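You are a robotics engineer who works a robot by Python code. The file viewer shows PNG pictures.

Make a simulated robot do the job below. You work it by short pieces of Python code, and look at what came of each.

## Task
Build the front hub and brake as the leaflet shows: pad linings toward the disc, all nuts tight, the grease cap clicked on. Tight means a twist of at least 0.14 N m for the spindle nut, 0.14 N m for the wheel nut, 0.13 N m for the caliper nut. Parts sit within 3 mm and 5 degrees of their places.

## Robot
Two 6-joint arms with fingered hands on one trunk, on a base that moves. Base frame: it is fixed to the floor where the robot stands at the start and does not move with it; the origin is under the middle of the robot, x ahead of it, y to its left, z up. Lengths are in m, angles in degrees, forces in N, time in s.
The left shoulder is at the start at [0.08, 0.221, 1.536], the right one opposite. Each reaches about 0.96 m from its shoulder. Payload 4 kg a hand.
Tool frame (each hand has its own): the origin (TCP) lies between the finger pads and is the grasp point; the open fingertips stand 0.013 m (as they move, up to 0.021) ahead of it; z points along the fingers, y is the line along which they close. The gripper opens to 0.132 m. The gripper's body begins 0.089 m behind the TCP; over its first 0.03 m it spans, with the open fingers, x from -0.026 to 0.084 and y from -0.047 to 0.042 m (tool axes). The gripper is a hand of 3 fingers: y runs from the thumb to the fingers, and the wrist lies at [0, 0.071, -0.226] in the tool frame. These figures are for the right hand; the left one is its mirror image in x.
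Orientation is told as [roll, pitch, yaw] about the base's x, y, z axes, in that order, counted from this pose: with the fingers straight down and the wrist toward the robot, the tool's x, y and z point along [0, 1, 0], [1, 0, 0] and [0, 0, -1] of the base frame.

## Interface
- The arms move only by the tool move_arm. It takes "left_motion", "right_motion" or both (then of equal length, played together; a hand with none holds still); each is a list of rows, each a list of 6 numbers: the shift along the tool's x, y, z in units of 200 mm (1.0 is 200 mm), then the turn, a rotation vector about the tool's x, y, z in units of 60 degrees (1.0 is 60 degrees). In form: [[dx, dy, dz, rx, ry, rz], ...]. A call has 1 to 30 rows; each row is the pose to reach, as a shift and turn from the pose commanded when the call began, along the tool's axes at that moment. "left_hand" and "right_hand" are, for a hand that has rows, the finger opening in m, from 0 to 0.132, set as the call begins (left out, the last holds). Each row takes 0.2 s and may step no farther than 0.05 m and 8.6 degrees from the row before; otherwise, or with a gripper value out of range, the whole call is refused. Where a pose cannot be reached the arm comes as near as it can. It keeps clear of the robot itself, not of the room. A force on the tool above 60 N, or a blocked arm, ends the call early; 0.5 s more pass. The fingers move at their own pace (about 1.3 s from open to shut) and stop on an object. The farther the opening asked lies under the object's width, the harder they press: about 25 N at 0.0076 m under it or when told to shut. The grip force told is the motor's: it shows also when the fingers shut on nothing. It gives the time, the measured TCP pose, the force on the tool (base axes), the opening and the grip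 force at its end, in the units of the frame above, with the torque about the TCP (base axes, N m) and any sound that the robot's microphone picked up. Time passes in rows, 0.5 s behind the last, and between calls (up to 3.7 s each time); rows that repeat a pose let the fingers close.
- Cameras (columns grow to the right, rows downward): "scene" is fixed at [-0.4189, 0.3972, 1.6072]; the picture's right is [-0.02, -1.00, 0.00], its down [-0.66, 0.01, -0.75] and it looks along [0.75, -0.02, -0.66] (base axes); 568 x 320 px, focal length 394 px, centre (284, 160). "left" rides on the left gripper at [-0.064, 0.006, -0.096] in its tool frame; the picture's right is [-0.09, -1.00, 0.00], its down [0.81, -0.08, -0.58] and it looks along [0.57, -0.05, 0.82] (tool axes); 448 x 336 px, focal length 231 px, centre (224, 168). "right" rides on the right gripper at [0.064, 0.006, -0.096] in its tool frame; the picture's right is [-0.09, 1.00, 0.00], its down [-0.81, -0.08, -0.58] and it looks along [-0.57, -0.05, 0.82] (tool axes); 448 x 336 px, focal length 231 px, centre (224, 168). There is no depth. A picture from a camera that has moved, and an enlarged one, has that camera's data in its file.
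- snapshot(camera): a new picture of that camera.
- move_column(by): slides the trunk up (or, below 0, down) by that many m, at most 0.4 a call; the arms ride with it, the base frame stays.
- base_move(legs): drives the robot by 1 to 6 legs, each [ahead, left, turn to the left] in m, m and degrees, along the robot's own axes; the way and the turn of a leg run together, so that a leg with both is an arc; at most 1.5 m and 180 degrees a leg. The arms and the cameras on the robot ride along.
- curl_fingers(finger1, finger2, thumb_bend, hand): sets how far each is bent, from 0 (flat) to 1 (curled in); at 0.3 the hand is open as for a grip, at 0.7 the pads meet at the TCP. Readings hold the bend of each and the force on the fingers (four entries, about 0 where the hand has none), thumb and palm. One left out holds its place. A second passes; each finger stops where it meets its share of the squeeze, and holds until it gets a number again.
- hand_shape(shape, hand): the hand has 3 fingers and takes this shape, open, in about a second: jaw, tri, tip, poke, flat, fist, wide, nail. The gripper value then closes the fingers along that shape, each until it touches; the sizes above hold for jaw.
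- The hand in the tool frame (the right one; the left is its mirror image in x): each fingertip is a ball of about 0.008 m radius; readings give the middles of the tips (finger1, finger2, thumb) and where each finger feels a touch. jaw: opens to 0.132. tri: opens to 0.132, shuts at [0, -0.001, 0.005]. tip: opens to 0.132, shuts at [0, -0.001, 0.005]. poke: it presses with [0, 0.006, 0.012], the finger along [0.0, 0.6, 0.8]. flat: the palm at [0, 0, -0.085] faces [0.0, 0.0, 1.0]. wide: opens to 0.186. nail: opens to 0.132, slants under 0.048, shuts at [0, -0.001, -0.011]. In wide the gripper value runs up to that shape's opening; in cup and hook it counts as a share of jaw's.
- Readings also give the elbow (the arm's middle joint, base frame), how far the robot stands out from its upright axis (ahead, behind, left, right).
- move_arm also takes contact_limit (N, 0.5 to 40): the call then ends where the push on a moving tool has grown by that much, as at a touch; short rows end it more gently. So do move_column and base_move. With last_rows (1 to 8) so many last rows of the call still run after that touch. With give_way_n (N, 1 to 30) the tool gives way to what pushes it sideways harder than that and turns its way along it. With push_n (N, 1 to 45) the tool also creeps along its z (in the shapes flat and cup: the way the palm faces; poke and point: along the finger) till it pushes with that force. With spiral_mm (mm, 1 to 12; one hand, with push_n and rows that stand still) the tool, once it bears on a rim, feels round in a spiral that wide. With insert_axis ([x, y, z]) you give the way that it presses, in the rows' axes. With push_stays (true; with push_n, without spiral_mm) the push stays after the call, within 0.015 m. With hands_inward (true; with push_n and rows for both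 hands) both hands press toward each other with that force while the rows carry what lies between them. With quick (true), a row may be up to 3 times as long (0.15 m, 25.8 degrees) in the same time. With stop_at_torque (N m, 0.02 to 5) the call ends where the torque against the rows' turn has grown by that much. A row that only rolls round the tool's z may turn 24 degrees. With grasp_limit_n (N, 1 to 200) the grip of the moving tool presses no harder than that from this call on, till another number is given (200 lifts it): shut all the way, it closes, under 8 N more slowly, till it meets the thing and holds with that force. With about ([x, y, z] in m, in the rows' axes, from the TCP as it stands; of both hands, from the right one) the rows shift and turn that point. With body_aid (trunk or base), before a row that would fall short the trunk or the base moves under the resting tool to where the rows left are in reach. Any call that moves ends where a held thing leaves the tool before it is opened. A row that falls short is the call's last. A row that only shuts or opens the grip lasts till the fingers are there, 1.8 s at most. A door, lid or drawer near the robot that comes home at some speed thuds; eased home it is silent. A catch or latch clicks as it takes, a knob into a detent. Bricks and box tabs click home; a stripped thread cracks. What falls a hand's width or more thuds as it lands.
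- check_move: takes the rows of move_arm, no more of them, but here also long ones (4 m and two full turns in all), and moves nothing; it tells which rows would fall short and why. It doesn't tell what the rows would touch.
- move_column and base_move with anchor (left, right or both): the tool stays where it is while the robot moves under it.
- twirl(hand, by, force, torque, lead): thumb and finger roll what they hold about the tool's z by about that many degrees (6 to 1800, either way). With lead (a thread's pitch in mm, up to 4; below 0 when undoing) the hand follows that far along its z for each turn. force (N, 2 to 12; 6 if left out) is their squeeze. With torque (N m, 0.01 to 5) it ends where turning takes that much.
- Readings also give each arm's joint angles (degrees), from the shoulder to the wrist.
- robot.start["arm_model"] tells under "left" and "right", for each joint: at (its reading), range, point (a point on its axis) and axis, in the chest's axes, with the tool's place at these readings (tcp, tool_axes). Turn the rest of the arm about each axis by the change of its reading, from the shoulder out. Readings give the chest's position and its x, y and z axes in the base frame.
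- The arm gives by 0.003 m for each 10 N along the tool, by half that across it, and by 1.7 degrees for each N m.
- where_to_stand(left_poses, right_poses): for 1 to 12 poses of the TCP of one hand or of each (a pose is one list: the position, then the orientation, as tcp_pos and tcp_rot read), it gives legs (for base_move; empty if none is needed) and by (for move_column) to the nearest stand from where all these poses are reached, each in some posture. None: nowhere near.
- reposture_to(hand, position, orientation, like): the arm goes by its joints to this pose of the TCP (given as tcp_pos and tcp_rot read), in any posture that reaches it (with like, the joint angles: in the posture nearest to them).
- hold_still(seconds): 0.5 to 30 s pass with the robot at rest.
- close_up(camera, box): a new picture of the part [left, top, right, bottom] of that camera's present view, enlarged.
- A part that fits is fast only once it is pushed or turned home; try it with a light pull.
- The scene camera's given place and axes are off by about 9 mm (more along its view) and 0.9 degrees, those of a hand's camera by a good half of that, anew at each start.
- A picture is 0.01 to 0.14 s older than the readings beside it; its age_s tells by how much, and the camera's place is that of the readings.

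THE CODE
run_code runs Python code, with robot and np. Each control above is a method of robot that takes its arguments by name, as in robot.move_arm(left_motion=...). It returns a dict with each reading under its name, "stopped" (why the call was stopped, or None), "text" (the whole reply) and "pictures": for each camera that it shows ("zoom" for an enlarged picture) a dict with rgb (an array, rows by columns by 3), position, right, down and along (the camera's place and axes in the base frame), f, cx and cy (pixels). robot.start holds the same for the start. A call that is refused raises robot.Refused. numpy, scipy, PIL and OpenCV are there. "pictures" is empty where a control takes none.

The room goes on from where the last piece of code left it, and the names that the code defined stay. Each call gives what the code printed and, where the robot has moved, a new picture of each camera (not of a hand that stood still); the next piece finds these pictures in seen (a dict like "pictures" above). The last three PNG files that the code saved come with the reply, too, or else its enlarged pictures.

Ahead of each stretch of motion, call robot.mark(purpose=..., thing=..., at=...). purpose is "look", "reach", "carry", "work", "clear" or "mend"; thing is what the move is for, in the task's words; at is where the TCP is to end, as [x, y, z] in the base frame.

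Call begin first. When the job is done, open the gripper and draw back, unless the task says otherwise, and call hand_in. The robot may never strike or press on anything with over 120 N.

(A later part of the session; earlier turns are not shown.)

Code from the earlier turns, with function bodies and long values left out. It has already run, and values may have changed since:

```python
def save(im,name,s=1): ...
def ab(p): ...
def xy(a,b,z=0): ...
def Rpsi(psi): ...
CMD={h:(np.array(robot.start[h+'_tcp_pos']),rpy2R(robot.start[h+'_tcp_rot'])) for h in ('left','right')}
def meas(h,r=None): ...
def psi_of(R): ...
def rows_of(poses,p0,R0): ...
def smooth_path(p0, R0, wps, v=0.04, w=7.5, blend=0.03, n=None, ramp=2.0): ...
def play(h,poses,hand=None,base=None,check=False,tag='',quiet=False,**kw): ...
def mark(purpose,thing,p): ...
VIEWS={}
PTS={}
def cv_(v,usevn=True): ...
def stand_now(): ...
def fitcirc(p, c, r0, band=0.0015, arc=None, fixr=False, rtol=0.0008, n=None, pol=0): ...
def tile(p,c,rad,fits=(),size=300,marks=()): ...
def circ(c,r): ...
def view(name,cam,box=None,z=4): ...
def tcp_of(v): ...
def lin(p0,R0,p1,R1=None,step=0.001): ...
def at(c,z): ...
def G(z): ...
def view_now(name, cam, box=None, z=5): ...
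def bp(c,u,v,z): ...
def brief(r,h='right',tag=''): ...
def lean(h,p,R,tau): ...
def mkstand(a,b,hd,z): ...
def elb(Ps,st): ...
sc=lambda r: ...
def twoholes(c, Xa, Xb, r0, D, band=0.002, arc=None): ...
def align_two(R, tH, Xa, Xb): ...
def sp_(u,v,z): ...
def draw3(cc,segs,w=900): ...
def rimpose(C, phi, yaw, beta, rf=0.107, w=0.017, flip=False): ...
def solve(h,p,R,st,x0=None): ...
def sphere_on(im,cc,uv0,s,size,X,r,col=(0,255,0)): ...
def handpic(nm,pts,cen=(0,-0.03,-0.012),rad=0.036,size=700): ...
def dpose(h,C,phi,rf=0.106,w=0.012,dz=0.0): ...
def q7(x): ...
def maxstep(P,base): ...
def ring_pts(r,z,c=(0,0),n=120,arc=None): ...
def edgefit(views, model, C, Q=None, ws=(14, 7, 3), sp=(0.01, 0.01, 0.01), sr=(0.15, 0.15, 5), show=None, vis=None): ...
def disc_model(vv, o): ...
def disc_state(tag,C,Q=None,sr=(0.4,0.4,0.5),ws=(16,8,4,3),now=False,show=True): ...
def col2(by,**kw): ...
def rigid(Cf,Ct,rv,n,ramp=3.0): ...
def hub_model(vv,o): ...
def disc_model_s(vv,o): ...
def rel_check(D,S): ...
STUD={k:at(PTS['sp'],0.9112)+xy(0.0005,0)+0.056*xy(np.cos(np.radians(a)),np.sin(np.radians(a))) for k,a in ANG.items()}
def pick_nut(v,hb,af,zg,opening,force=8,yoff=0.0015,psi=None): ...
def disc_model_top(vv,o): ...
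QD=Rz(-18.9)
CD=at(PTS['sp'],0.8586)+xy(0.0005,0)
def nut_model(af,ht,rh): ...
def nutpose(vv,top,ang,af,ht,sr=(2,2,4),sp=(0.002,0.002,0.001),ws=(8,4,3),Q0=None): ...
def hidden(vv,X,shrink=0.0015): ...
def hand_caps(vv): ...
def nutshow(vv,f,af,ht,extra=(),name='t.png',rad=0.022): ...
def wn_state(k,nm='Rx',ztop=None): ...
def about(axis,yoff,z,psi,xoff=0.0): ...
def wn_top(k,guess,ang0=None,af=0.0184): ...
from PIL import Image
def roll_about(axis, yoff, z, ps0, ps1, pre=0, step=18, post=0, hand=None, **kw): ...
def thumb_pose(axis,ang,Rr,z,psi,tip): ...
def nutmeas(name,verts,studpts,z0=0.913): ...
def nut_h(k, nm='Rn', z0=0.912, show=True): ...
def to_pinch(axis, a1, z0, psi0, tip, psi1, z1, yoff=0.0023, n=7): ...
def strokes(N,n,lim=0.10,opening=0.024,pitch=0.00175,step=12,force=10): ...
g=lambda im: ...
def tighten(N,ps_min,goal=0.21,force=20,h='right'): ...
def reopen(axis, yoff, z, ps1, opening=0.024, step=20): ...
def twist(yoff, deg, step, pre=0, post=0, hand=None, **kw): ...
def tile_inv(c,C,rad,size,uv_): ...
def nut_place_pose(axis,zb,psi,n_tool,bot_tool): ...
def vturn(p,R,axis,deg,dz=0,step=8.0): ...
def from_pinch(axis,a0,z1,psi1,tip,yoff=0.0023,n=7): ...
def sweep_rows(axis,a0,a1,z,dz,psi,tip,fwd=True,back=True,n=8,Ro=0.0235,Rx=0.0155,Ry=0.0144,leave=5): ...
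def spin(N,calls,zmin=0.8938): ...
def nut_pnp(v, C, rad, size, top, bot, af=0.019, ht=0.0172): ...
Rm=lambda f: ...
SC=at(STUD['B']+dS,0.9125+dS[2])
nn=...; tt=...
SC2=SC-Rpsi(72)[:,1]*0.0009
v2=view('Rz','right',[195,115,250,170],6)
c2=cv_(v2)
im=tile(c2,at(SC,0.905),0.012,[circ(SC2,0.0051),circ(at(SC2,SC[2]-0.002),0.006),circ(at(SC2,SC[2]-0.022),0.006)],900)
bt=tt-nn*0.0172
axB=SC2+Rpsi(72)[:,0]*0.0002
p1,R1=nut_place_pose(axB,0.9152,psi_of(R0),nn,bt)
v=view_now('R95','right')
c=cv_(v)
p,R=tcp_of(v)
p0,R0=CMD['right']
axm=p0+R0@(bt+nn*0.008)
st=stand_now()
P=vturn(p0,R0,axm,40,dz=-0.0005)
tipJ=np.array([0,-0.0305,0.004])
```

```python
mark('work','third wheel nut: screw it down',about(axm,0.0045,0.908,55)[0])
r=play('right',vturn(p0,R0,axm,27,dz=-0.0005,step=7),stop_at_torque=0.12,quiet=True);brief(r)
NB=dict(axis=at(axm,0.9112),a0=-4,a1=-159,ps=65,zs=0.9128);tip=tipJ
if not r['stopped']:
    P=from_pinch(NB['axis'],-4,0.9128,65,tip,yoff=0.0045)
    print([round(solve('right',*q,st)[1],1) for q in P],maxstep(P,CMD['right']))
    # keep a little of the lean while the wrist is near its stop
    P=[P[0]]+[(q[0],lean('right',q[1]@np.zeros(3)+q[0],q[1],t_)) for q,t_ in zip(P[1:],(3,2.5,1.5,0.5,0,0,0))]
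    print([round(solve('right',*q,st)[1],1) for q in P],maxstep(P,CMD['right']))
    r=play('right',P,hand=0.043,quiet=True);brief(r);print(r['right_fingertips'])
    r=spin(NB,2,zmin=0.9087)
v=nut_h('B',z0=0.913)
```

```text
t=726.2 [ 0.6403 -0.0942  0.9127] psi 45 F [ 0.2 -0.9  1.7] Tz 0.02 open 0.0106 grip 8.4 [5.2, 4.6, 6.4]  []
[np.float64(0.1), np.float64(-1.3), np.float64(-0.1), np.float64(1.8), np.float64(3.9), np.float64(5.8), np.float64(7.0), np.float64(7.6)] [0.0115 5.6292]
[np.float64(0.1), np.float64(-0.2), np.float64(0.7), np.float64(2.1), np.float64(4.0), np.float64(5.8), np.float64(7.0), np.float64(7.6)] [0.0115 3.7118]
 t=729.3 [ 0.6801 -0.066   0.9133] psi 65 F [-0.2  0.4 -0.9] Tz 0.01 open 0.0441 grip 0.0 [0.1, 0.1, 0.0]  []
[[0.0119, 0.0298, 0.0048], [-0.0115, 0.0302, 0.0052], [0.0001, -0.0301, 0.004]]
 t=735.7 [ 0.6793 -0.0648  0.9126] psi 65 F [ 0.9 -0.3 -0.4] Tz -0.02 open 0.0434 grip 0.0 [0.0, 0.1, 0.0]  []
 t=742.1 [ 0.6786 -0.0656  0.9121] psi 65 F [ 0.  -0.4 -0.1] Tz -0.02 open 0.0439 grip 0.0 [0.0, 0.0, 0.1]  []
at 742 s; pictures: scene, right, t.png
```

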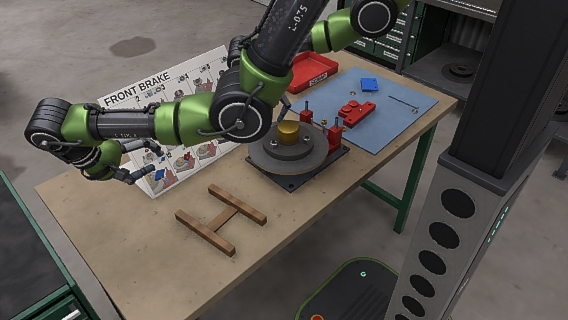

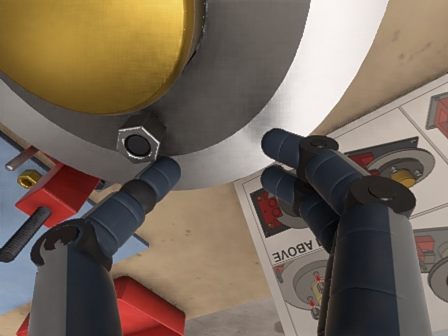

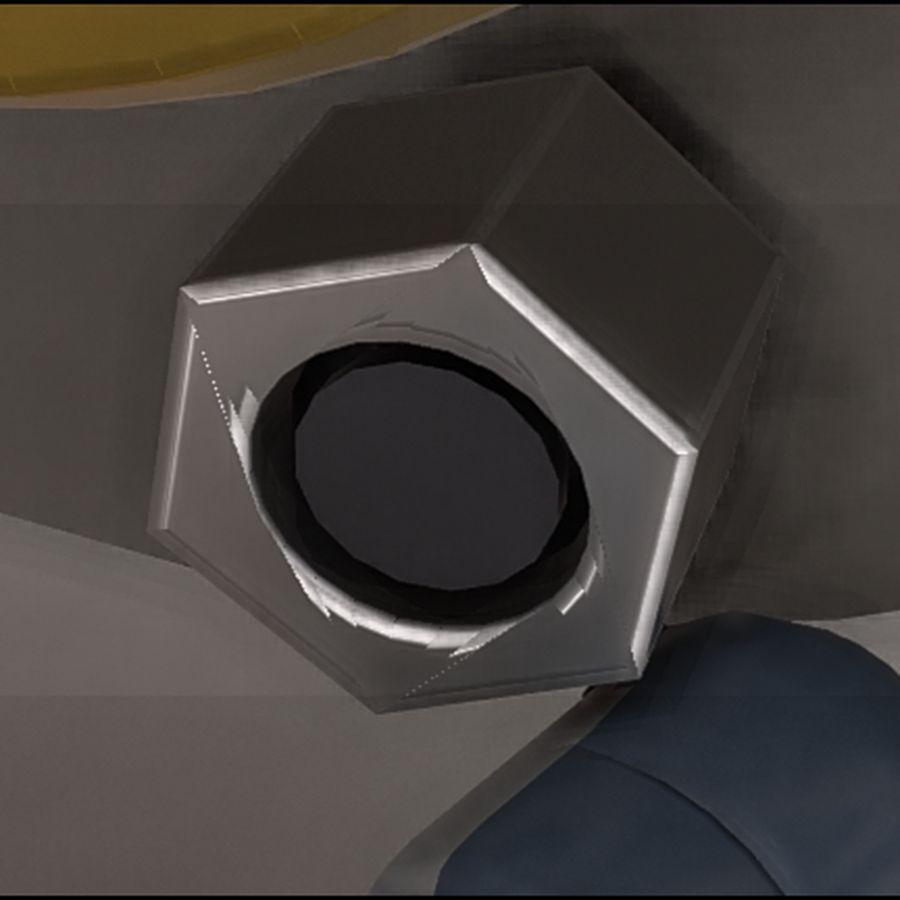

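```python
nutmeas('Rn',[(471,242),(699,450),(644,680),(377,714),(146,527),(180,287)],[(293,455),(560,492),(405,362),(450,589),(322,385),(515,405),(530,560),(335,545)],z0=0.912)
```

```text
Rn centre [ 0.6453 -0.0915] af 19.46 flat 38.2 top above stud 0.9 r 5.11 0.02 0.039
at 742 s; pictures: none, as the robot has not moved
```

```python
p,R=tcp_of(VIEWS['Rn']);pm,Rm_=meas('right');nt_=R.T@(xy(0.6453,-0.0915,0.912)-p);X=pm+Rm_@nt_;print(ab(X),ab(p),ab(pm),ab(CMD['right'][0]))
NB['axis']=at((NB['axis']+X)/2,0.9112);print(ab(NB['axis']))
r=spin(NB,4,zmin=0.9087)
v=nut_h('B',z0=0.909)
```

```text
[ 0.6442 -0.0913  0.9115] [ 0.6797 -0.0657  0.9126] [ 0.6786 -0.0656  0.9121] [ 0.679  -0.0653  0.9112]
[ 0.6445 -0.0906  0.9112]
 t=748.6 [ 0.6791 -0.0658  0.9094] psi 65 F [0.1 0.7 0.4] Tz 0.00 open 0.0432 grip 0.0 [0.0, 0.1, 0.0]  []
 t=755.2 [ 0.6786 -0.067   0.9107] psi 65 F [-0.6 -0.3 -0.1] Tz 0.01 open 0.0437 grip 0.1 [0.1, 0.0, 0.1]  []
 t=761.6 [ 0.6792 -0.066   0.9092] psi 65 F [-0.5  1.   0.5] Tz -0.01 open 0.0434 grip 0.1 [0.0, 0.0, 0.0]  []
 t=768.0 [ 0.6779 -0.0673  0.909 ] psi 65 F [-0.7 -0.  -0.5] Tz 0.03 open 0.044 grip 0.0 [0.1, 0.1, 0.1]  []
at 768 s; pictures: scene, right, t.png
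```

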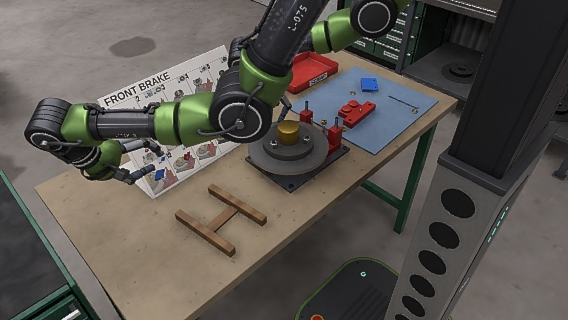

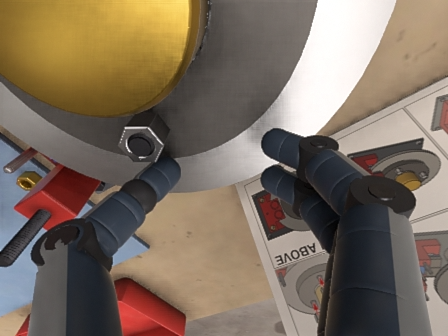

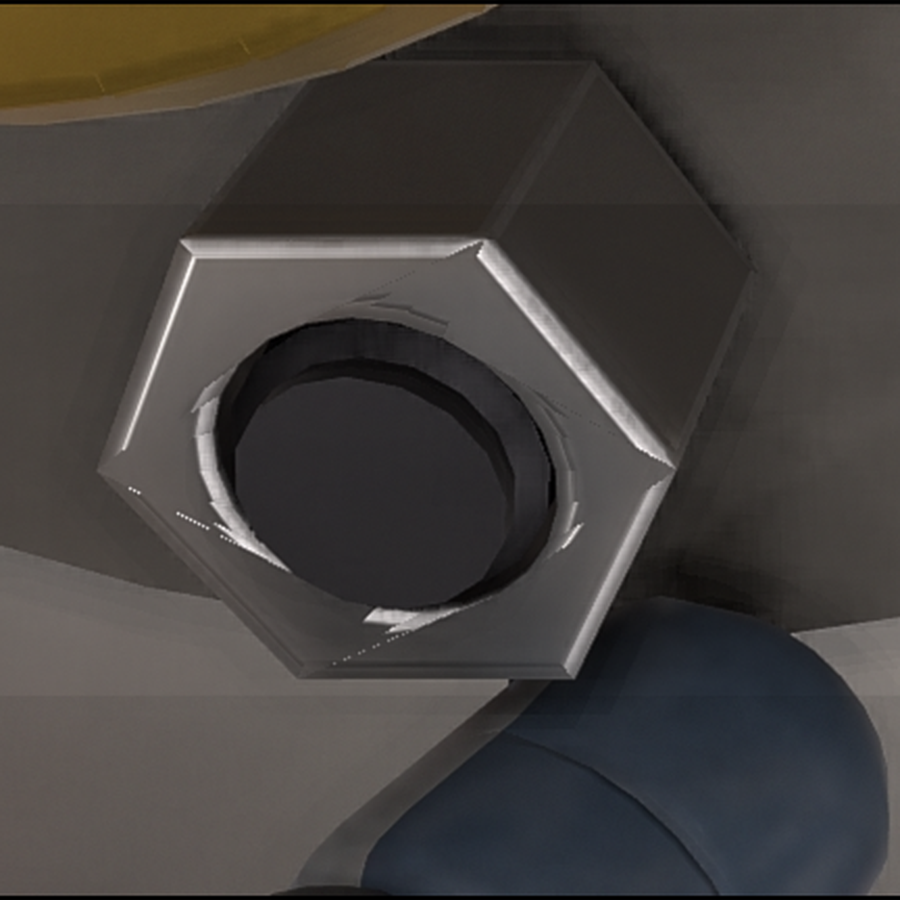

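```python
nutmeas('Rn',[(487,236),(677,467),(576,680),(298,678),(98,469),(179,238)],[(234,470),(507,510),(350,378),(395,607),(262,402),(460,420),(475,578),(275,560)],z0=0.9095)
```

```text
Rn centre [ 0.6433 -0.0907] af 19.09 flat 29.3 top above stud -2.02 r 4.98 0.01 0.032
at 768 s; pictures: none, as the robot has not moved
```

```python
NB['axis']=xy(0.6444,-0.0897,0.9112)
k=dict(Rx=0.0152,Ry=0.0141)
r=play('right',sweep_rows(NB['axis'],-4,-159,0.9085,0,65,tip,**k)*2,quiet=True);brief(r)
if not r['stopped']: r=play('right',sweep_rows(NB['axis'],-4,-159,0.9085,0,65,tip,**k),quiet=True);brief(r)
v=nut_h('B',z0=0.908)
```

```text
t=774.5 [ 0.6779 -0.0649  0.9076] psi 65 F [-0.6  0.7 -0.4] Tz -0.02 open 0.0436 grip 0.1 [0.1, 0.0, 0.0]  []
 t=777.9 [ 0.6787 -0.0667  0.9081] psi 65 F [ 0.3 -0.3 -0.4] Tz -0.02 open 0.0437 grip 0.0 [0.0, 0.0, 0.1]  []
at 778 s; pictures: scene, t.png
```

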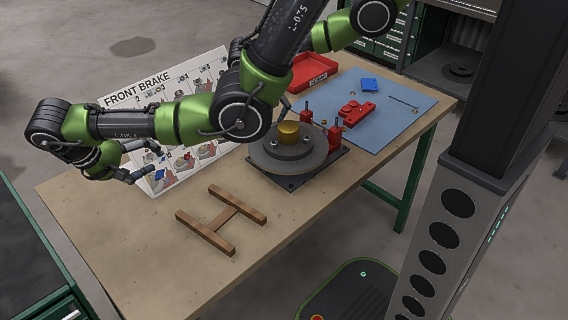

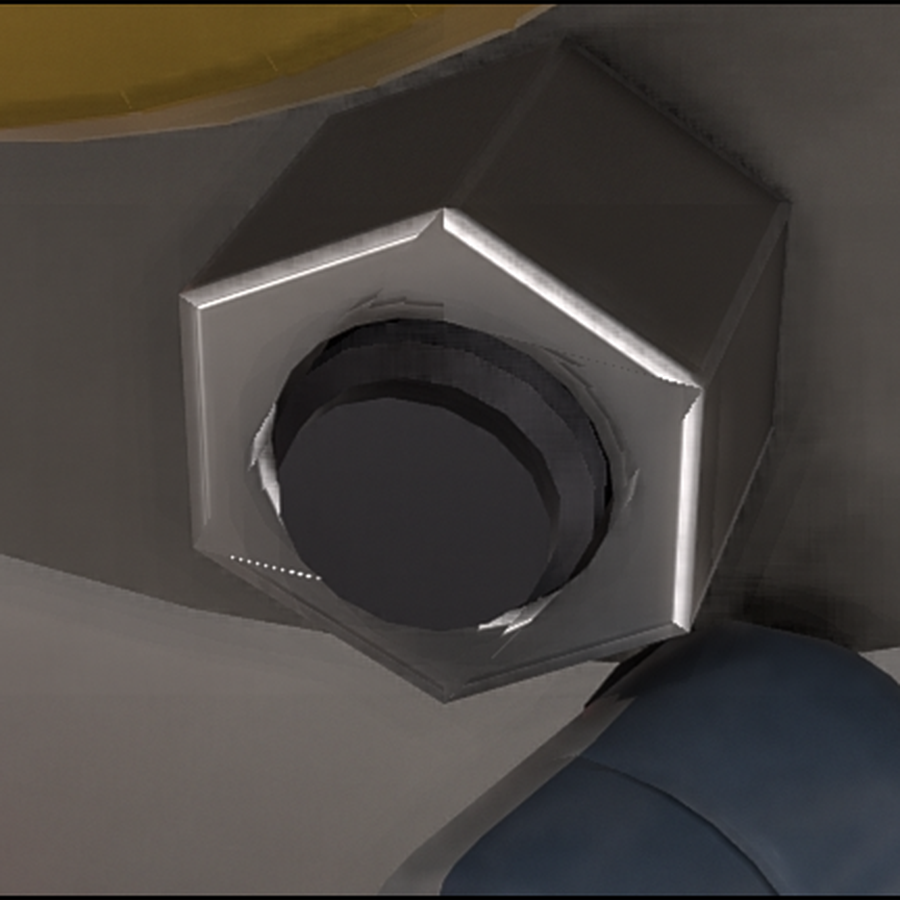

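```python
nutmeas('Rn',[(445,206),(706,386),(692,631),(447,703),(191,550),(178,295)],[(279,490),(556,530),(396,397),(442,630),(307,422),(508,440),(522,600),(320,580)],z0=0.9085)
```

```text
Rn centre [ 0.6446 -0.089 ] af 19.28 flat 47.8 top above stud -3.55 r 5.06 0.02 0.022
at 778 s; pictures: none, as the robot has not moved
```

```python
NB['axis']=xy(0.6444,-0.0894,0.9112)
P=sweep_rows(NB['axis'],-4,-159,0.9085,0,65,tip,**k)+sweep_rows(NB['axis'],-4,-159,0.9085,0,65,tip,back=False,**k)+to_pinch(NB['axis'],-159,0.9085,65,tip,70,0.9082,yoff=0.004,n=4)
print(len(P),min(solve('right',*q,st)[1] for q in P))
r=play('right',P,quiet=True);brief(r)
v=nut_h('B',z0=0.908)
```

```text
29 2.2677083281288617
 t=784.3 [ 0.6419 -0.0923  0.9099] psi 70 F [ 0.7  0.2 -0.2] Tz 0.01 open 0.0404 grip 0.0 [0.0, 0.0, 0.1]  []
at 784 s; pictures: scene, right, t.png
```

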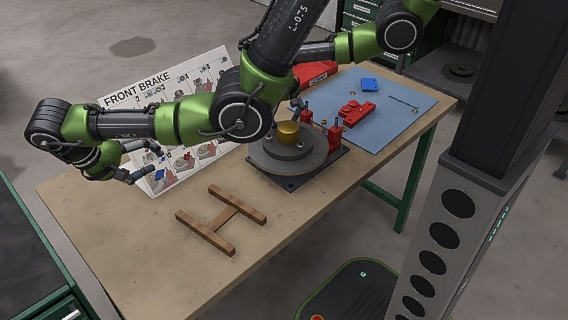

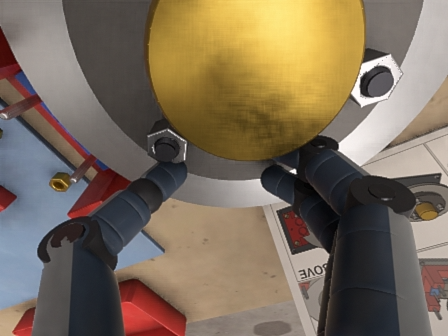

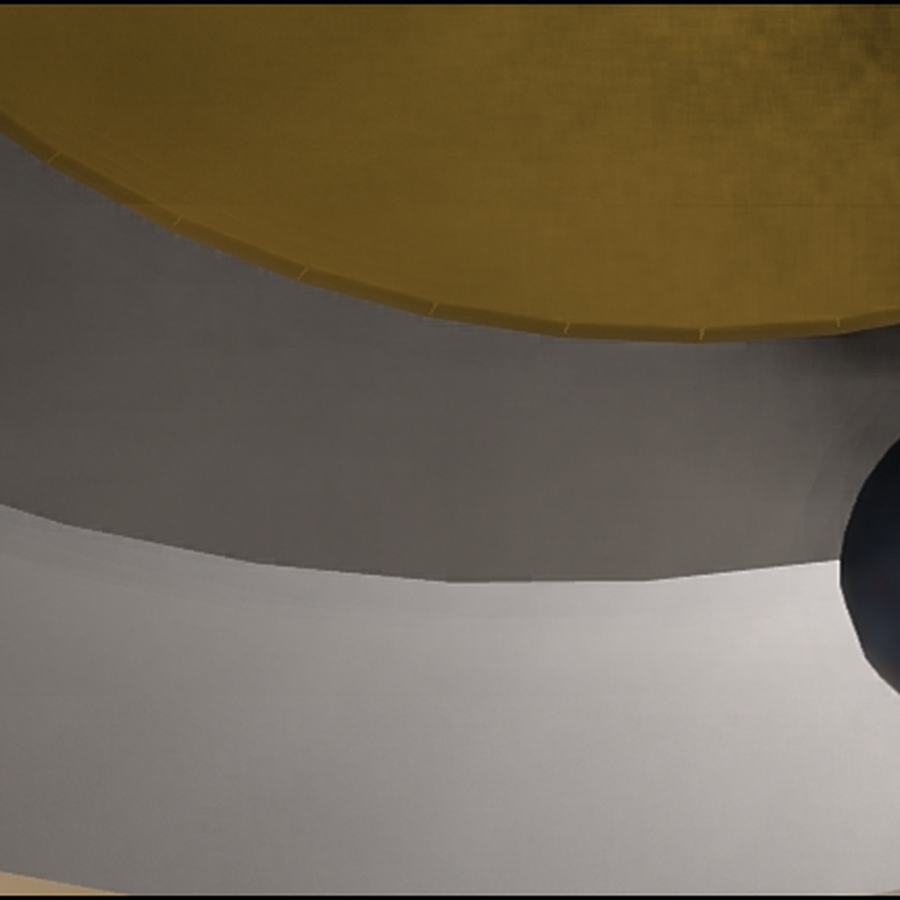

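```python
v=view('R96','right');c=cv_(v);p,R=tcp_of(v)
f=edgefit([v],disc_model_top,CD,QD,ws=(20,10,5,3),sr=(0.2,0.2,0.1));dS=f['c']-CD;print('disc shift',ab(dS))
SPc=PTS['sp']+dS
for nm,(u,w) in dict(B=(165,150),A=(377,82)).items():
    X=bp(c,u,w,0.9125+dS[2]);ff=fitcirc(c,X,0.0051,band=0.003);d=ab(ff['c']-SPc);print(nm,ab(ff['c']),round(ff['r'],4),'angle',round(np.degrees(np.arctan2(d[1],d[0])),1),'r',np.hypot(d[0],d[1]).round(4),'in tool',(R.T@(ff['c']-p)*1000).round(1))
    if nm=='B': XB=ff['c']
v=view_now('Rn','right',[131,110,203,182],6);Image.fromarray(cv_(v)['rgb']).resize((900,900),Image.LANCZOS).save('t.png')
print(r['right_fingertips'],r['text'][-400:])
```

```text
disc shift [-0.001   0.0006  0.0003]
B [ 0.6162 -0.1079  0.9128] 0.0061 angle -66.5 r 0.0532 in tool [ 19.1 -23.3  -2.5]
A [ 0.6285 -0.0138  0.9128] 0.0049 angle 53.6 r 0.0563 in tool [39.5 69.5 -2.2]
[[0.0119, 0.0298, 0.0048], [-0.0115, 0.0302, 0.0052], [-0.0005, -0.0274, 0.0039]] 18.3, 0.0, 60.5, -22.1, -112.1, -35.2]
right_elbow: [0.4474, 0.11, 1.2401]
right joints allow a turn about the tool's z of: [10.0, -130.0]
trunk travel left (down, up): [-0.836, 0.004]
robot x, y, heading: [0.2121, 0.0668, 43.4]
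stands out: [0.528, 0.29, 0.641, 0.319]
chest position: [0.2141, 0.0691, 1.5846]
chest axes: [[0.7252, 0.6885, -0.0019], [-0.6885, 0.7252, -0.0015], [0.0004, 0.0024, 1.0]]
at 784 s; pictures: t.png
```

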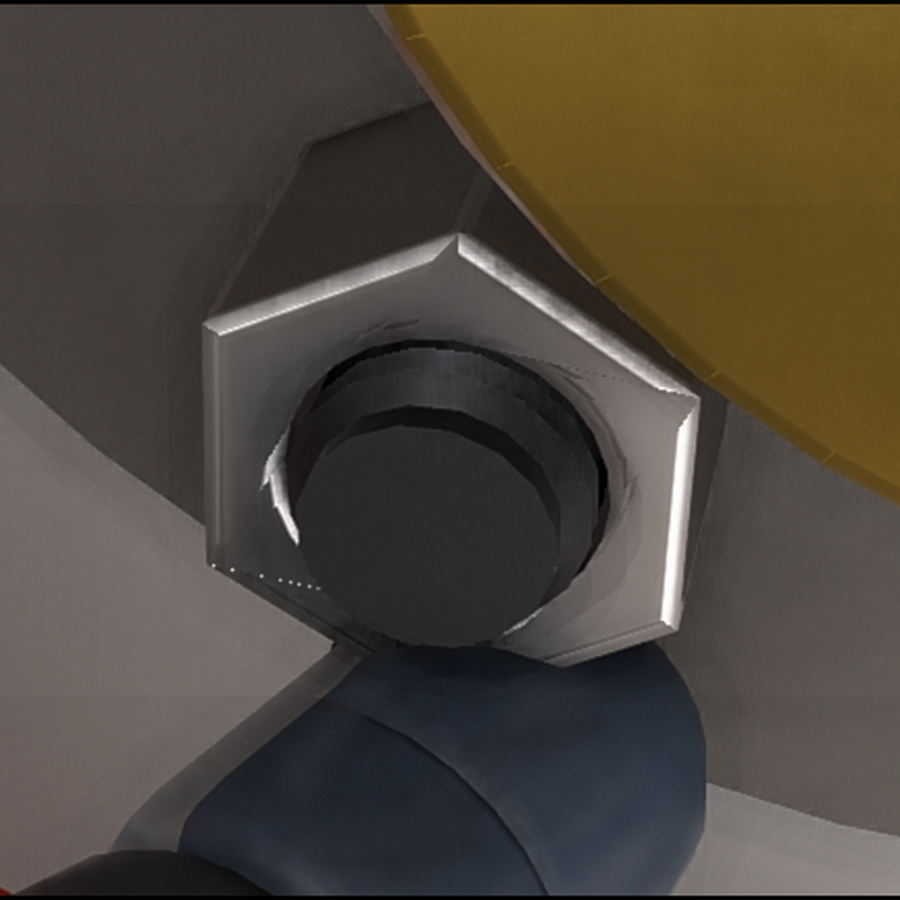

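```python
nutmeas('Rn',[(208,565),(202,322),(459,231),(699,395),(679,632)],[(296,520),(560,548),(415,424),(440,644),(325,450),(520,465),(525,615),(335,605)],z0=0.9085)
st=stand_now()
XB=SPc+xy(np.cos(np.radians(-66.4)),np.sin(np.radians(-66.4)))*0.056;print(ab(XB))
for ps in (0,15,30,40):
    print(ps,[round(solve('right',*about(XB,0.004,z,ps),st)[1],1) for z in (0.908,0.93)])
```

```text
Rn centre [ 0.6184 -0.1106] af -19.13 flat 54.9 top above stud -4.16 r 5.03 0.02 0.025
[ 0.6174 -0.1104  0.9334]
0 [np.float64(-0.6), np.float64(-4.5)]
15 [np.float64(-3.4), np.float64(-7.5)]
30 [np.float64(-4.4), np.float64(-8.7)]
40 [np.float64(-4.2), np.float64(-8.4)]
at 784 s; pictures: none, as the robot has not moved
```

```python
pm,Rm_=meas('right');off_=pm-p;print('reading - view',ab(off_))
XBr=at(xy(0.6180,-0.1105)+off_*0.5,0.9085);SPr=SPc+off_*0.5
def tips_at(o): return np.array([[0.012,o/2+0.008,0.005],[-0.012,o/2+0.008,0.005],[0,-o/2-0.009,0.004]])
o_=0.034;tj=tips_at(o_)[2];P=[]
keys=[(-35,0.0235,68,0.5,0.9095),(-55,0.0255,62,2.5,0.9098),(-80,0.026,55,4.5,0.910),(-105,0.027,48,5.8,0.910),(-125,0.0285,42,6.3,0.9098),(-138,0.0297,38.5,6.3,0.9094),(-143,0.030,37,6.3,0.909)]
for a,Rr,ps,ta,z in keys:
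    q,Rq=thumb_pose(XBr,a,Rr,z,ps,tj);P.append((q,lean('right',q,Rq,ta)))
for q,Rq in P:
    T=q+tips_at(o_)@Rq.T
    print(round(solve('right',q,Rq,st)[1],1),'cap',(np.linalg.norm((T-SPr)[:,:2],axis=1)*1000).round(0),'nut',(np.linalg.norm((T-XBr)[:,:2],axis=1)*1000).round(0),'z',(T[:,2]*1000).round(1))
print(maxstep(P,CMD['right']))
```

```text
reading - view [-0.0002  0.0003 -0.0005]
3.5 cap [52. 76. 77.] nut [47. 58. 24.] z [904.6 904.7 905.3]
2.4 cap [55. 79. 81.] nut [41. 53. 26.] z [905.4 906.  904.8]
1.2 cap [55. 79. 82.] nut [34. 45. 26.] z [906.4 907.2 904.2]
0.2 cap [52. 76. 79.] nut [27. 37. 27.] z [907.  907.8 903.5]
-0.6 cap [48. 72. 75.] nut [24. 30. 28.] z [907.3 907.8 903. ]
-1.0 cap [45. 69. 71.] nut [24. 26. 29.] z [907.  907.3 902.6]
-1.0 cap [44. 67. 69.] nut [25. 25. 29.] z [906.6 906.9 902.2]
[0.0098 7.2794]
at 784 s; pictures: none, as the robot has not moved
```

```python
o_=0.030;tj=tips_at(o_)[2];P=[];NUT=[]
u=lambda a:xy(np.cos(np.radians(a)),np.sin(np.radians(a)))
def leaned(T,ps,tau,z):
    q=at(T-Rpsi(ps)@np.array([0,tj[1],0]),z);Rq=lean('right',q,Rpsi(ps),tau);q=q+at(T-(q+Rq@tj),0);return q,Rq
for a,Rr,ps,ta,z in [(-35,0.0230,68,0.5,0.9095),(-55,0.0250,61,3,0.910),(-80,0.0255,54,5.5,0.9105),(-105,0.0255,47,7.3,0.911),(-128,0.0245,40,8.2,0.9113),(-148,0.022,34,8.4,0.9113),(-160,0.0185,31,8.2,0.9113)]:
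    P.append(leaned(XBr+u(a)*Rr,ps,ta,z));NUT.append(XBr)
n=9
for k_ in range(1,n+1):
    f_=k_/n;f_=0.5*f_+0.5*(3*f_**2-2*f_**3);an=-66.4+f_*35.4
    P.append(leaned(SPr+u(an-17.3)*0.056,31+f_*34,max(8.0-9*f_,0),0.9113-0.0028*min(1,f_*1.15)));NUT.append(SPr+u(an)*0.056)
XB1=at(SPr+u(-30.8)*0.056,0.9085)
P+=smooth_path(*P[-1],[about(XB1,0.004,0.9082,72)],n=2,ramp=0.5);NUT+=[XB1]*2
for (q,Rq),N_ in zip(P,NUT):
    T=q+tips_at(o_)@Rq.T
    print(round(solve('right',q,Rq,st)[1],1),'cap',(np.linalg.norm((T-SPr)[:,:2],axis=1)*1000).round(0),'nut',(np.linalg.norm((T-N_)[:,:2],axis=1)*1000).round(0),'z',(T[:,2]*1000).round(1))
print(maxstep(P,CMD['right']),ab(XB1),robot.check_move(right_motion=rows_of(P,*CMD['right']))['text'][:80])
```

```text
3.3 cap [51. 75. 77.] nut [43. 54. 23.] z [904.6 904.7 905.3]
2.3 cap [56. 79. 81.] nut [38. 50. 25.] z [905.7 906.4 904.9]
1.4 cap [55. 79. 81.] nut [30. 42. 26.] z [907.  908.  904.4]
0.7 cap [52. 76. 78.] nut [24. 34. 26.] z [908.4 909.3 904.1]
0.2 cap [48. 72. 71.] nut [24. 28. 25.] z [909.3 909.9 904. ]
0.1 cap [45. 68. 63.] nut [28. 27. 22.] z [909.6 909.8 903.8]
0.1 cap [46. 68. 58.] nut [32. 30. 18.] z [909.7 909.6 903.9]
-0.1 cap [45. 67. 56.] nut [35. 31. 17.] z [909.  909.1 904. ]
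-0.4 cap [46. 67. 56.] nut [35. 31. 17.] z [908.2 908.5 904.1]
-0.4 cap [46. 67. 56.] nut [35. 32. 17.] z [907.3 907.7 904.2]
-0.3 cap [46. 68. 56.] nut [35. 32. 17.] z [906.3 906.7 904.2]
0.1 cap [46. 68. 56.] nut [35. 32. 17.] z [905.4 905.8 904.3]
0.7 cap [46. 68. 56.] nut [35. 32. 17.] z [904.5 904.8 904.4]
1.4 cap [46. 68. 56.] nut [35. 32. 17.] z [903.8 903.9 904.4]
2.2 cap [47. 68. 56.] nut [35. 32. 17.] z [903.5 903.5 904.5]
2.9 cap [47. 68. 56.] nut [35. 32. 17.] z [903.5 903.5 904.5]
3.5 cap [44. 67. 62.] nut [28. 27. 22.] z [903.4 903.4 904.4]
4.3 cap [43. 67. 68.] nut [22. 22. 28.] z [903.2 903.2 904.2]
[0.0099 7.4323] [ 0.643  -0.0877  0.9085] right hand would fall short: row 10 (row 10: joint 5 at its end (1 is at the sho
at 784 s; pictures: scene
```

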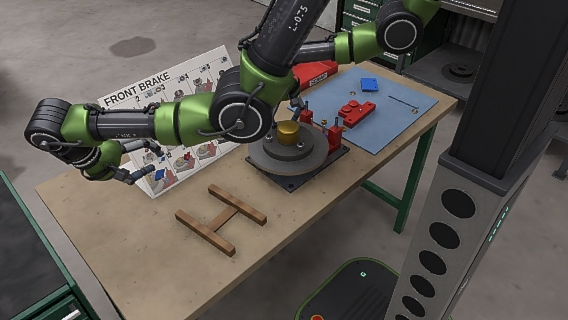

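```python
P=[]
for a,Rr,ps,ta,z in [(-35,0.0230,68,0.5,0.9095),(-55,0.0250,61,3.2,0.910),(-80,0.0255,54,6.2,0.9108),(-105,0.0255,47,8.5,0.9114),(-128,0.0245,40,9.8,0.9118),(-148,0.022,34,10.2,0.912),(-160,0.0185,31,10.2,0.912)]:
    P.append(leaned(XBr+u(a)*Rr,ps,ta,z))
for k_ in range(1,n+1):
    f_=k_/n;f_=0.5*f_+0.5*(3*f_**2-2*f_**3);an=-66.4+f_*35.6;ta=max(10.2-10.2*f_,0)
    P.append(leaned(SPr+u(an-17.3)*0.056,31+f_*34,ta,0.9085+0.0035*ta/10.2))
P+=smooth_path(*P[-1],[about(XB1,0.004,0.9082,72)],n=2,ramp=0.5)
t=robot.check_move(right_motion=rows_of(P,*CMD['right']))['text'];print(maxstep(P,CMD['right']),t[:80],[round(solve('right',*q,st)[1],1) for q in P])
assert 'every row' in t
mark('mend','hub: turn it back by the third wheel nut',P[-1][0])
r=play('right',P,hand=0.030)
v=view('R97','right');c=cv_(v);p,R=tcp_of(v)
f=edgefit([v],disc_model_top,CD,QD,ws=(20,10,5,3),sr=(0.2,0.2,0.1));dS=f['c']-CD;print('disc shift',ab(dS));SPc=PTS['sp']+dS
v=nut_h('B',z0=0.908)
```

```text
[0.01   7.6144] every row is in reach
right fingertips at the last pose, as now bent (base frame [np.float64(3.3), np.float64(2.4), np.float64(1.7), np.float64(1.4), np.float64(1.2), np.float64(1.2), np.float64(1.3), np.float64(1.1), np.float64(0.7), np.float64(0.5), np.float64(0.5), np.float64(0.7), np.float64(1.2), np.float64(1.8), np.float64(2.4), np.float64(2.9), np.float64(3.5), np.float64(4.3)]
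t=788.6 right ab [ 0.6424 -0.0935  0.9077] psi 71.7 tilt [-0.06  0.44] F [-0.4 -0.  -0.1] T [ 0.    0.   -0.05] open 0.0292 grip 0.0
   tips [[0.0127, 0.0228, 0.0043], [-0.0112, 0.0223, 0.0048], [-0.0002, -0.0233, 0.0036]] ff [0.0, 0.0, 0.0, 0.0, 0.1, 0.1] q [-37.5, 18.1, 0.0, 60.8, -22.7, -111.6, -36.6]
disc shift [ 0.0009 -0.0002 -0.001 ]
at 789 s; pictures: scene, right, t.png
```

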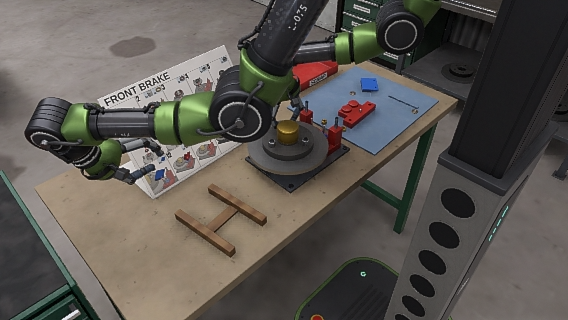

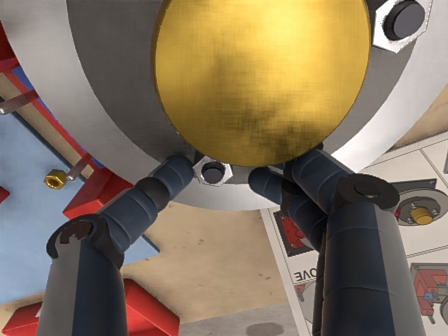

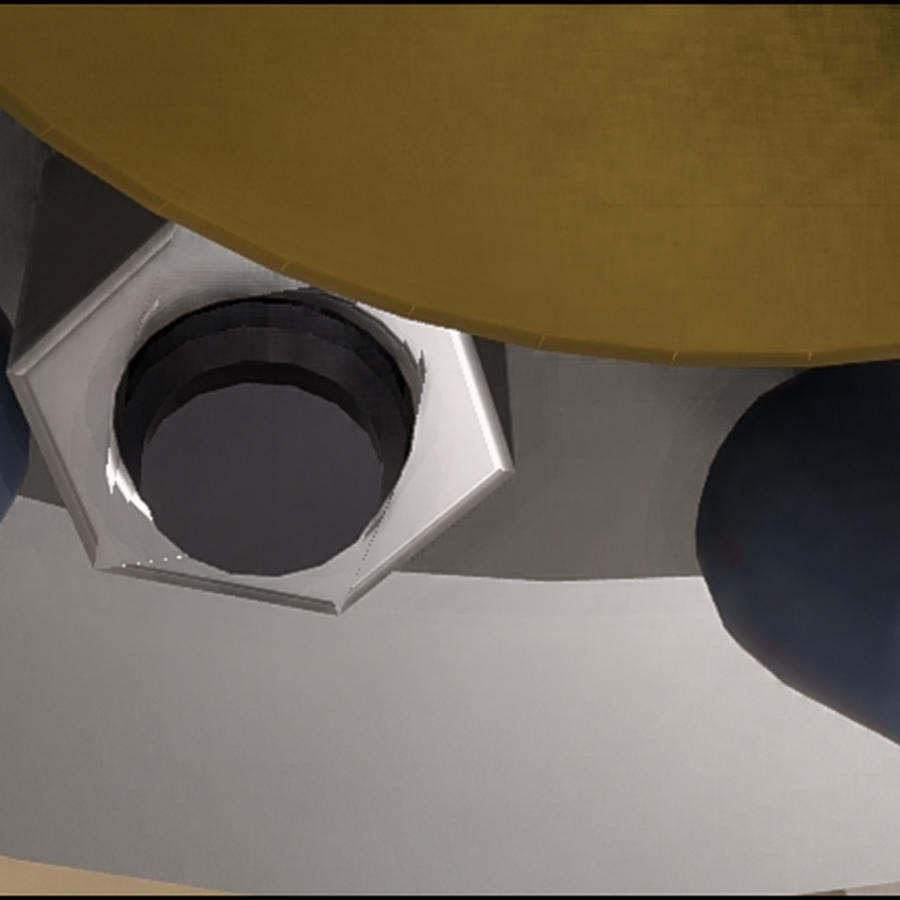

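```python
nutmeas('Rn',[(516,469),(338,615),(93,568),(7,372)],[(141,480),(384,475),(262,382),(262,576),(175,408),(350,410),(352,548),(176,548)],z0=0.9075)
c=cv_(VIEWS['R97']);p,R=tcp_of(VIEWS['R97'])
for nm,(u_,w) in dict(B=(212,174),A=(405,18)).items():
    X=bp(c,u_,w,0.9125+dS[2]);ff=fitcirc(c,X,0.0051,band=0.002);d=ab(ff['c']-SPc);print(nm,ab(ff['c']),round(ff['r'],4),'angle',round(np.degrees(np.arctan2(d[1],d[0])),1),'r',np.hypot(d[0],d[1]).round(4),'in tool',(R.T@(ff['c']-p)*1000).round(1))
```

```text
Rn centre [ 0.6397 -0.0952] af -19.0 flat 22.3 top above stud -4.16 r 5.02 0.01 0.017
B [ 0.6398 -0.0957  0.9115] 0.0049 angle -39.8 r 0.0559 in tool [ 1.3 -3.5 -3.5]
A [ 0.6069 -0.0048  0.9115] 0.0049 angle 79.7 r 0.056 in tool [61.  72.5 -2.8]
at 789 s; pictures: none, as the robot has not moved
```

```python
pm,Rm_=meas('right');XB=pm+Rm_@(R.T@(xy(0.6398,-0.0955,0.9075)-p));SPr=XB-u(-39.8)*0.056;print(ab(XB),ab(SPr),ab(CMD['right'][0]),ab(pm))
CMD['right']=((pm+CMD['right'][0])/2,CMD['right'][1])
YJ=0.0045
mark('work','third wheel nut: tighten it',about(SPr+u(-30.5)*0.056,YJ,0.908,55)[0])
r=play('right',smooth_path(*CMD['right'],[about(XB,YJ,0.908,67.5)],n=3,ramp=1),hand=0.024,quiet=True);brief(r)
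P=[CMD['right']]+[about(SPr+u(-39.8+9.3*f_)*0.056,YJ,0.908,67.5-4*f_) for f_ in (0.08,0.25,0.45,0.65,0.85,1.0)]+[about(SPr+u(-30.5)*0.056,YJ,0.908,63.5-1.5*k_) for k_ in range(1,6)]
r=play('right',P,hand=0.0,grasp_limit_n=200,stop_at_torque=0.2,quiet=True);brief(r);print(r['right_touch'],r['right_ft_torque'],r['right_fingertips'])
v=nut_h('B',z0=0.908)
```

```text
[ 0.64   -0.0961  0.9071] [ 0.597  -0.0603  0.9071] [ 0.6418 -0.0915  0.9082] [ 0.6424 -0.0935  0.9077]
 t=789.5 [ 0.637  -0.0988  0.9085] psi 67 F [-0.3 -0.4 -0.9] Tz -0.01 open 0.0253 grip 0.1 [0.1, 0.0, 0.1]  []
 t=792.8 [ 0.6393 -0.0988  0.9069] psi 64 F [-1.7 -4.5 -0.1] Tz 0.16 open 0.0151 grip 25.0 [14.9, 9.5, 24.6] stopped in row 8 (right hand): the torque grew by the amount asked; the commanded pose is now the measured one []
[[0.0084, 0.0112, 0.0032], [-0.0084, 0.0091, 0.004], [0.0013, -0.007, 0.0027]] [0.01, -0.01, 0.16] [[0.0117, 0.0139, 0.0043], [-0.012, 0.0126, 0.0041], [0.0004, -0.0129, 0.0033]]
at 793 s; pictures: scene, right, t.png
```

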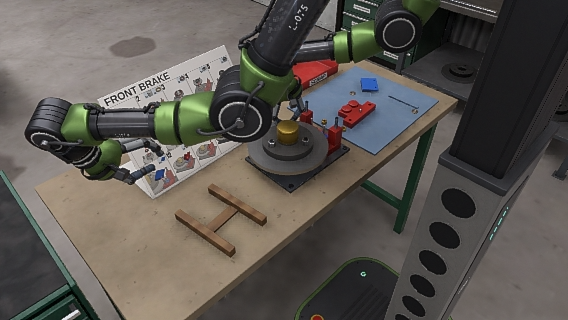

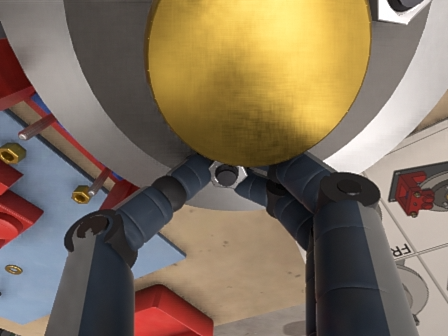

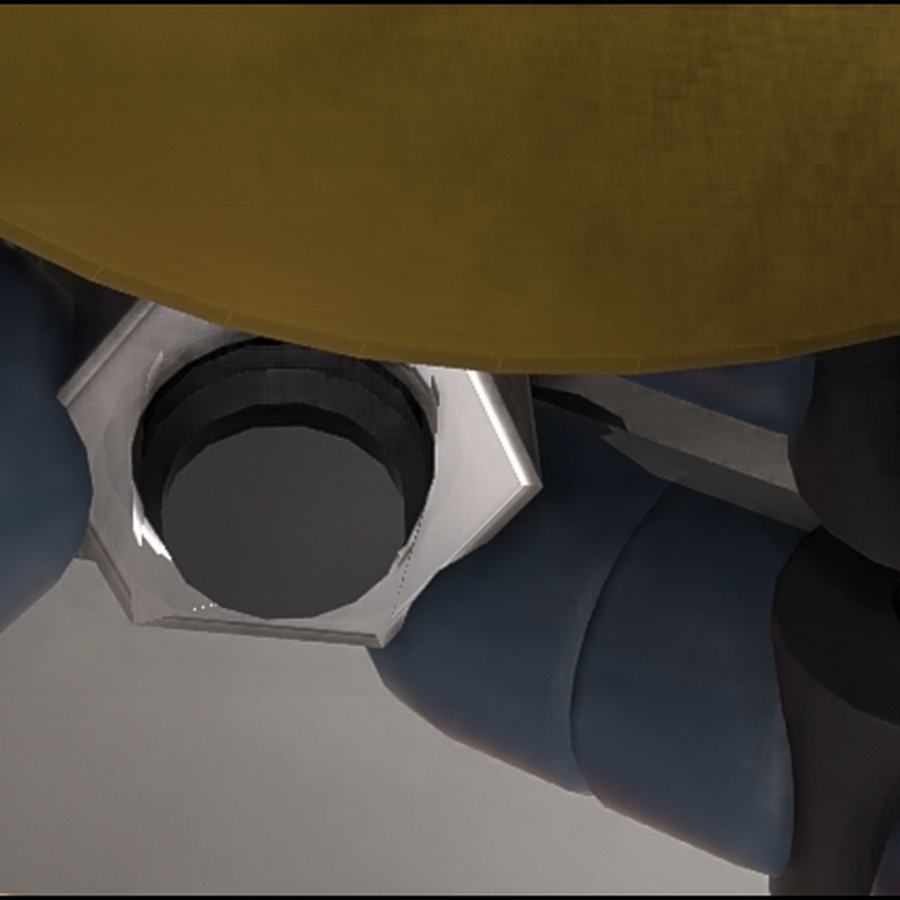

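```python
nutmeas('Rn',[(543,487),(385,647),(133,625)],[(162,520),(405,517),(284,425),(284,618),(196,450),(372,452),(374,590),(198,590)],z0=0.9075)
v=view_now('R98','right');c=cv_(v);p,R=tcp_of(v)
f=edgefit([v],disc_model_top,CD,QD,ws=(20,10,5,3),sr=(0.2,0.2,0.1));dS=f['c']-CD;print('disc shift',ab(dS));SPc=PTS['sp']+dS
X=bp(c,226,175,0.9125+dS[2]);ff=fitcirc(c,X,0.0051,band=0.002);d=ab(ff['c']-SPc);print(ab(ff['c']),round(ff['r'],4),'angle',round(np.degrees(np.arctan2(d[1],d[0])),1),'r',np.hypot(d[0],d[1]).round(4),'in tool',(R.T@(ff['c']-p)*1000).round(1))
print(r['text'][-900:])
r2=robot.close_up(camera='scene',box=[240,100,360,190]);Image.fromarray(r2['pictures']['zoom']['rgb']).resize((1136,852),Image.LANCZOS).save('s.png')
```

```text
Rn centre [ 0.6414 -0.0948] af -19.15 flat 22.6 top above stud -4.21 r 5.03 0.0 0.018
disc shift [0.001  0.0003 0.0003]
[ 0.638  -0.0929  0.9128] 0.006 angle -39.1 r 0.0529 in tool [ 3.2  3.7 -4.9]
e: [0.01, -0.01, 0.16]
right_opening: 0.0151
right_grip_force: 25.0
right_shape: jaw
right_bend: [0.67, 0.67, 0.66]
right_finger forces: [14.9, 9.5, 0.0, 0.0, 24.6, 0.0]
right_fingertips: [[0.0117, 0.0139, 0.0043], [-0.012, 0.0126, 0.0041], [0.0004, -0.0129, 0.0033]]
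right_touch: [[0.0084, 0.0112, 0.0032], [-0.0084, 0.0091, 0.004], [0.0013, -0.007, 0.0027]]
right_joint angles: [-36.4, 18.8, 0.0, 59.2, -19.2, -113.9, -30.0]
right_elbow: [0.4521, 0.1138, 1.2421]
right joints allow a turn about the tool's z of: [10.0, -140.0]
trunk travel left (down, up): [-0.836, 0.004]
robot x, y, heading: [0.2124, 0.0669, 43.4]
stands out: [0.535, 0.29, 0.641, 0.319]
chest position: [0.2134, 0.0681, 1.5844]
chest axes: [[0.7253, 0.6885, -0.002], [-0.6885, 0.7253, -0.0011], [0.0007, 0.0022, 1.0]]
stopped in row 8 (right hand): the torque grew by the amount asked; the commanded pose is now the measured one
at 793 s; pictures: s.png
```

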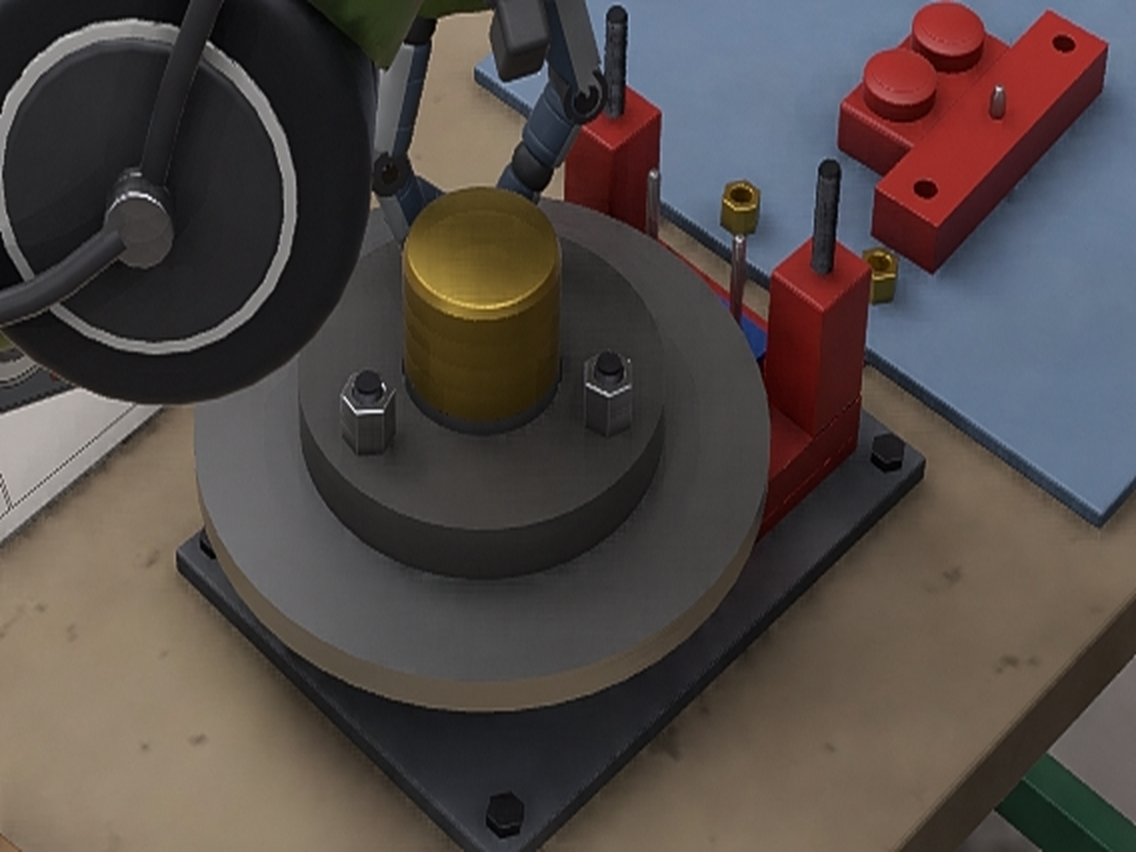

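```python
p0,R0=CMD['right'];ps0=psi_of(R0);tn=u(-35+90)
P=[(p0+tn*0.0125*k_/9,Rpsi(ps0+9*k_/9)) for k_ in range(1,10)];P+=[P[-1]]*2
mark('mend','hub: turn it back by the third wheel nut',P[-1][0])
r=play('right',P,contact_limit=32)
v=view_now('R99','right');c=cv_(v);p,R=tcp_of(v)
f=edgefit([v],disc_model_top,CD,QD,ws=(20,10,5,3),sr=(0.2,0.2,0.1));dS=f['c']-CD;print('disc shift',ab(dS));SPc=PTS['sp']+dS
save(tile(c,xy(0.642,-0.09,0.91),0.025,[circ(at(SPc+u(a_)*0.056,0.9125+dS[2]),0.0051) for a_ in (-30,-39)],800),'t.png')
```

```text
t=795.3 right ab [ 0.6442 -0.0906  0.9063] psi 73.3 tilt [-0.29  0.09] F [ -5.8 -11.    1.9] T [-0.037  0.049  0.12 ] open 0.0159 grip 24.8
   tips [[0.0117, 0.0139, 0.0043], [-0.0125, 0.0133, 0.0017], [0.0004, -0.0129, 0.0033]] ff [14.0, 7.7, 0.0, 0.0, 27.9, 0.1] q [-37.8, 19.1, 0.0, 58.7, -23.5, -110.6, -37.3]
   >> right_touch: [[0.0076, 0.0102, 0.0037], [-0.0078, 0.0095, 0.0026], [0.0018, -0.008, 0.0029]]
disc shift [0.001  0.002  0.0003]
at 795 s; pictures: scene, right, t.png
```

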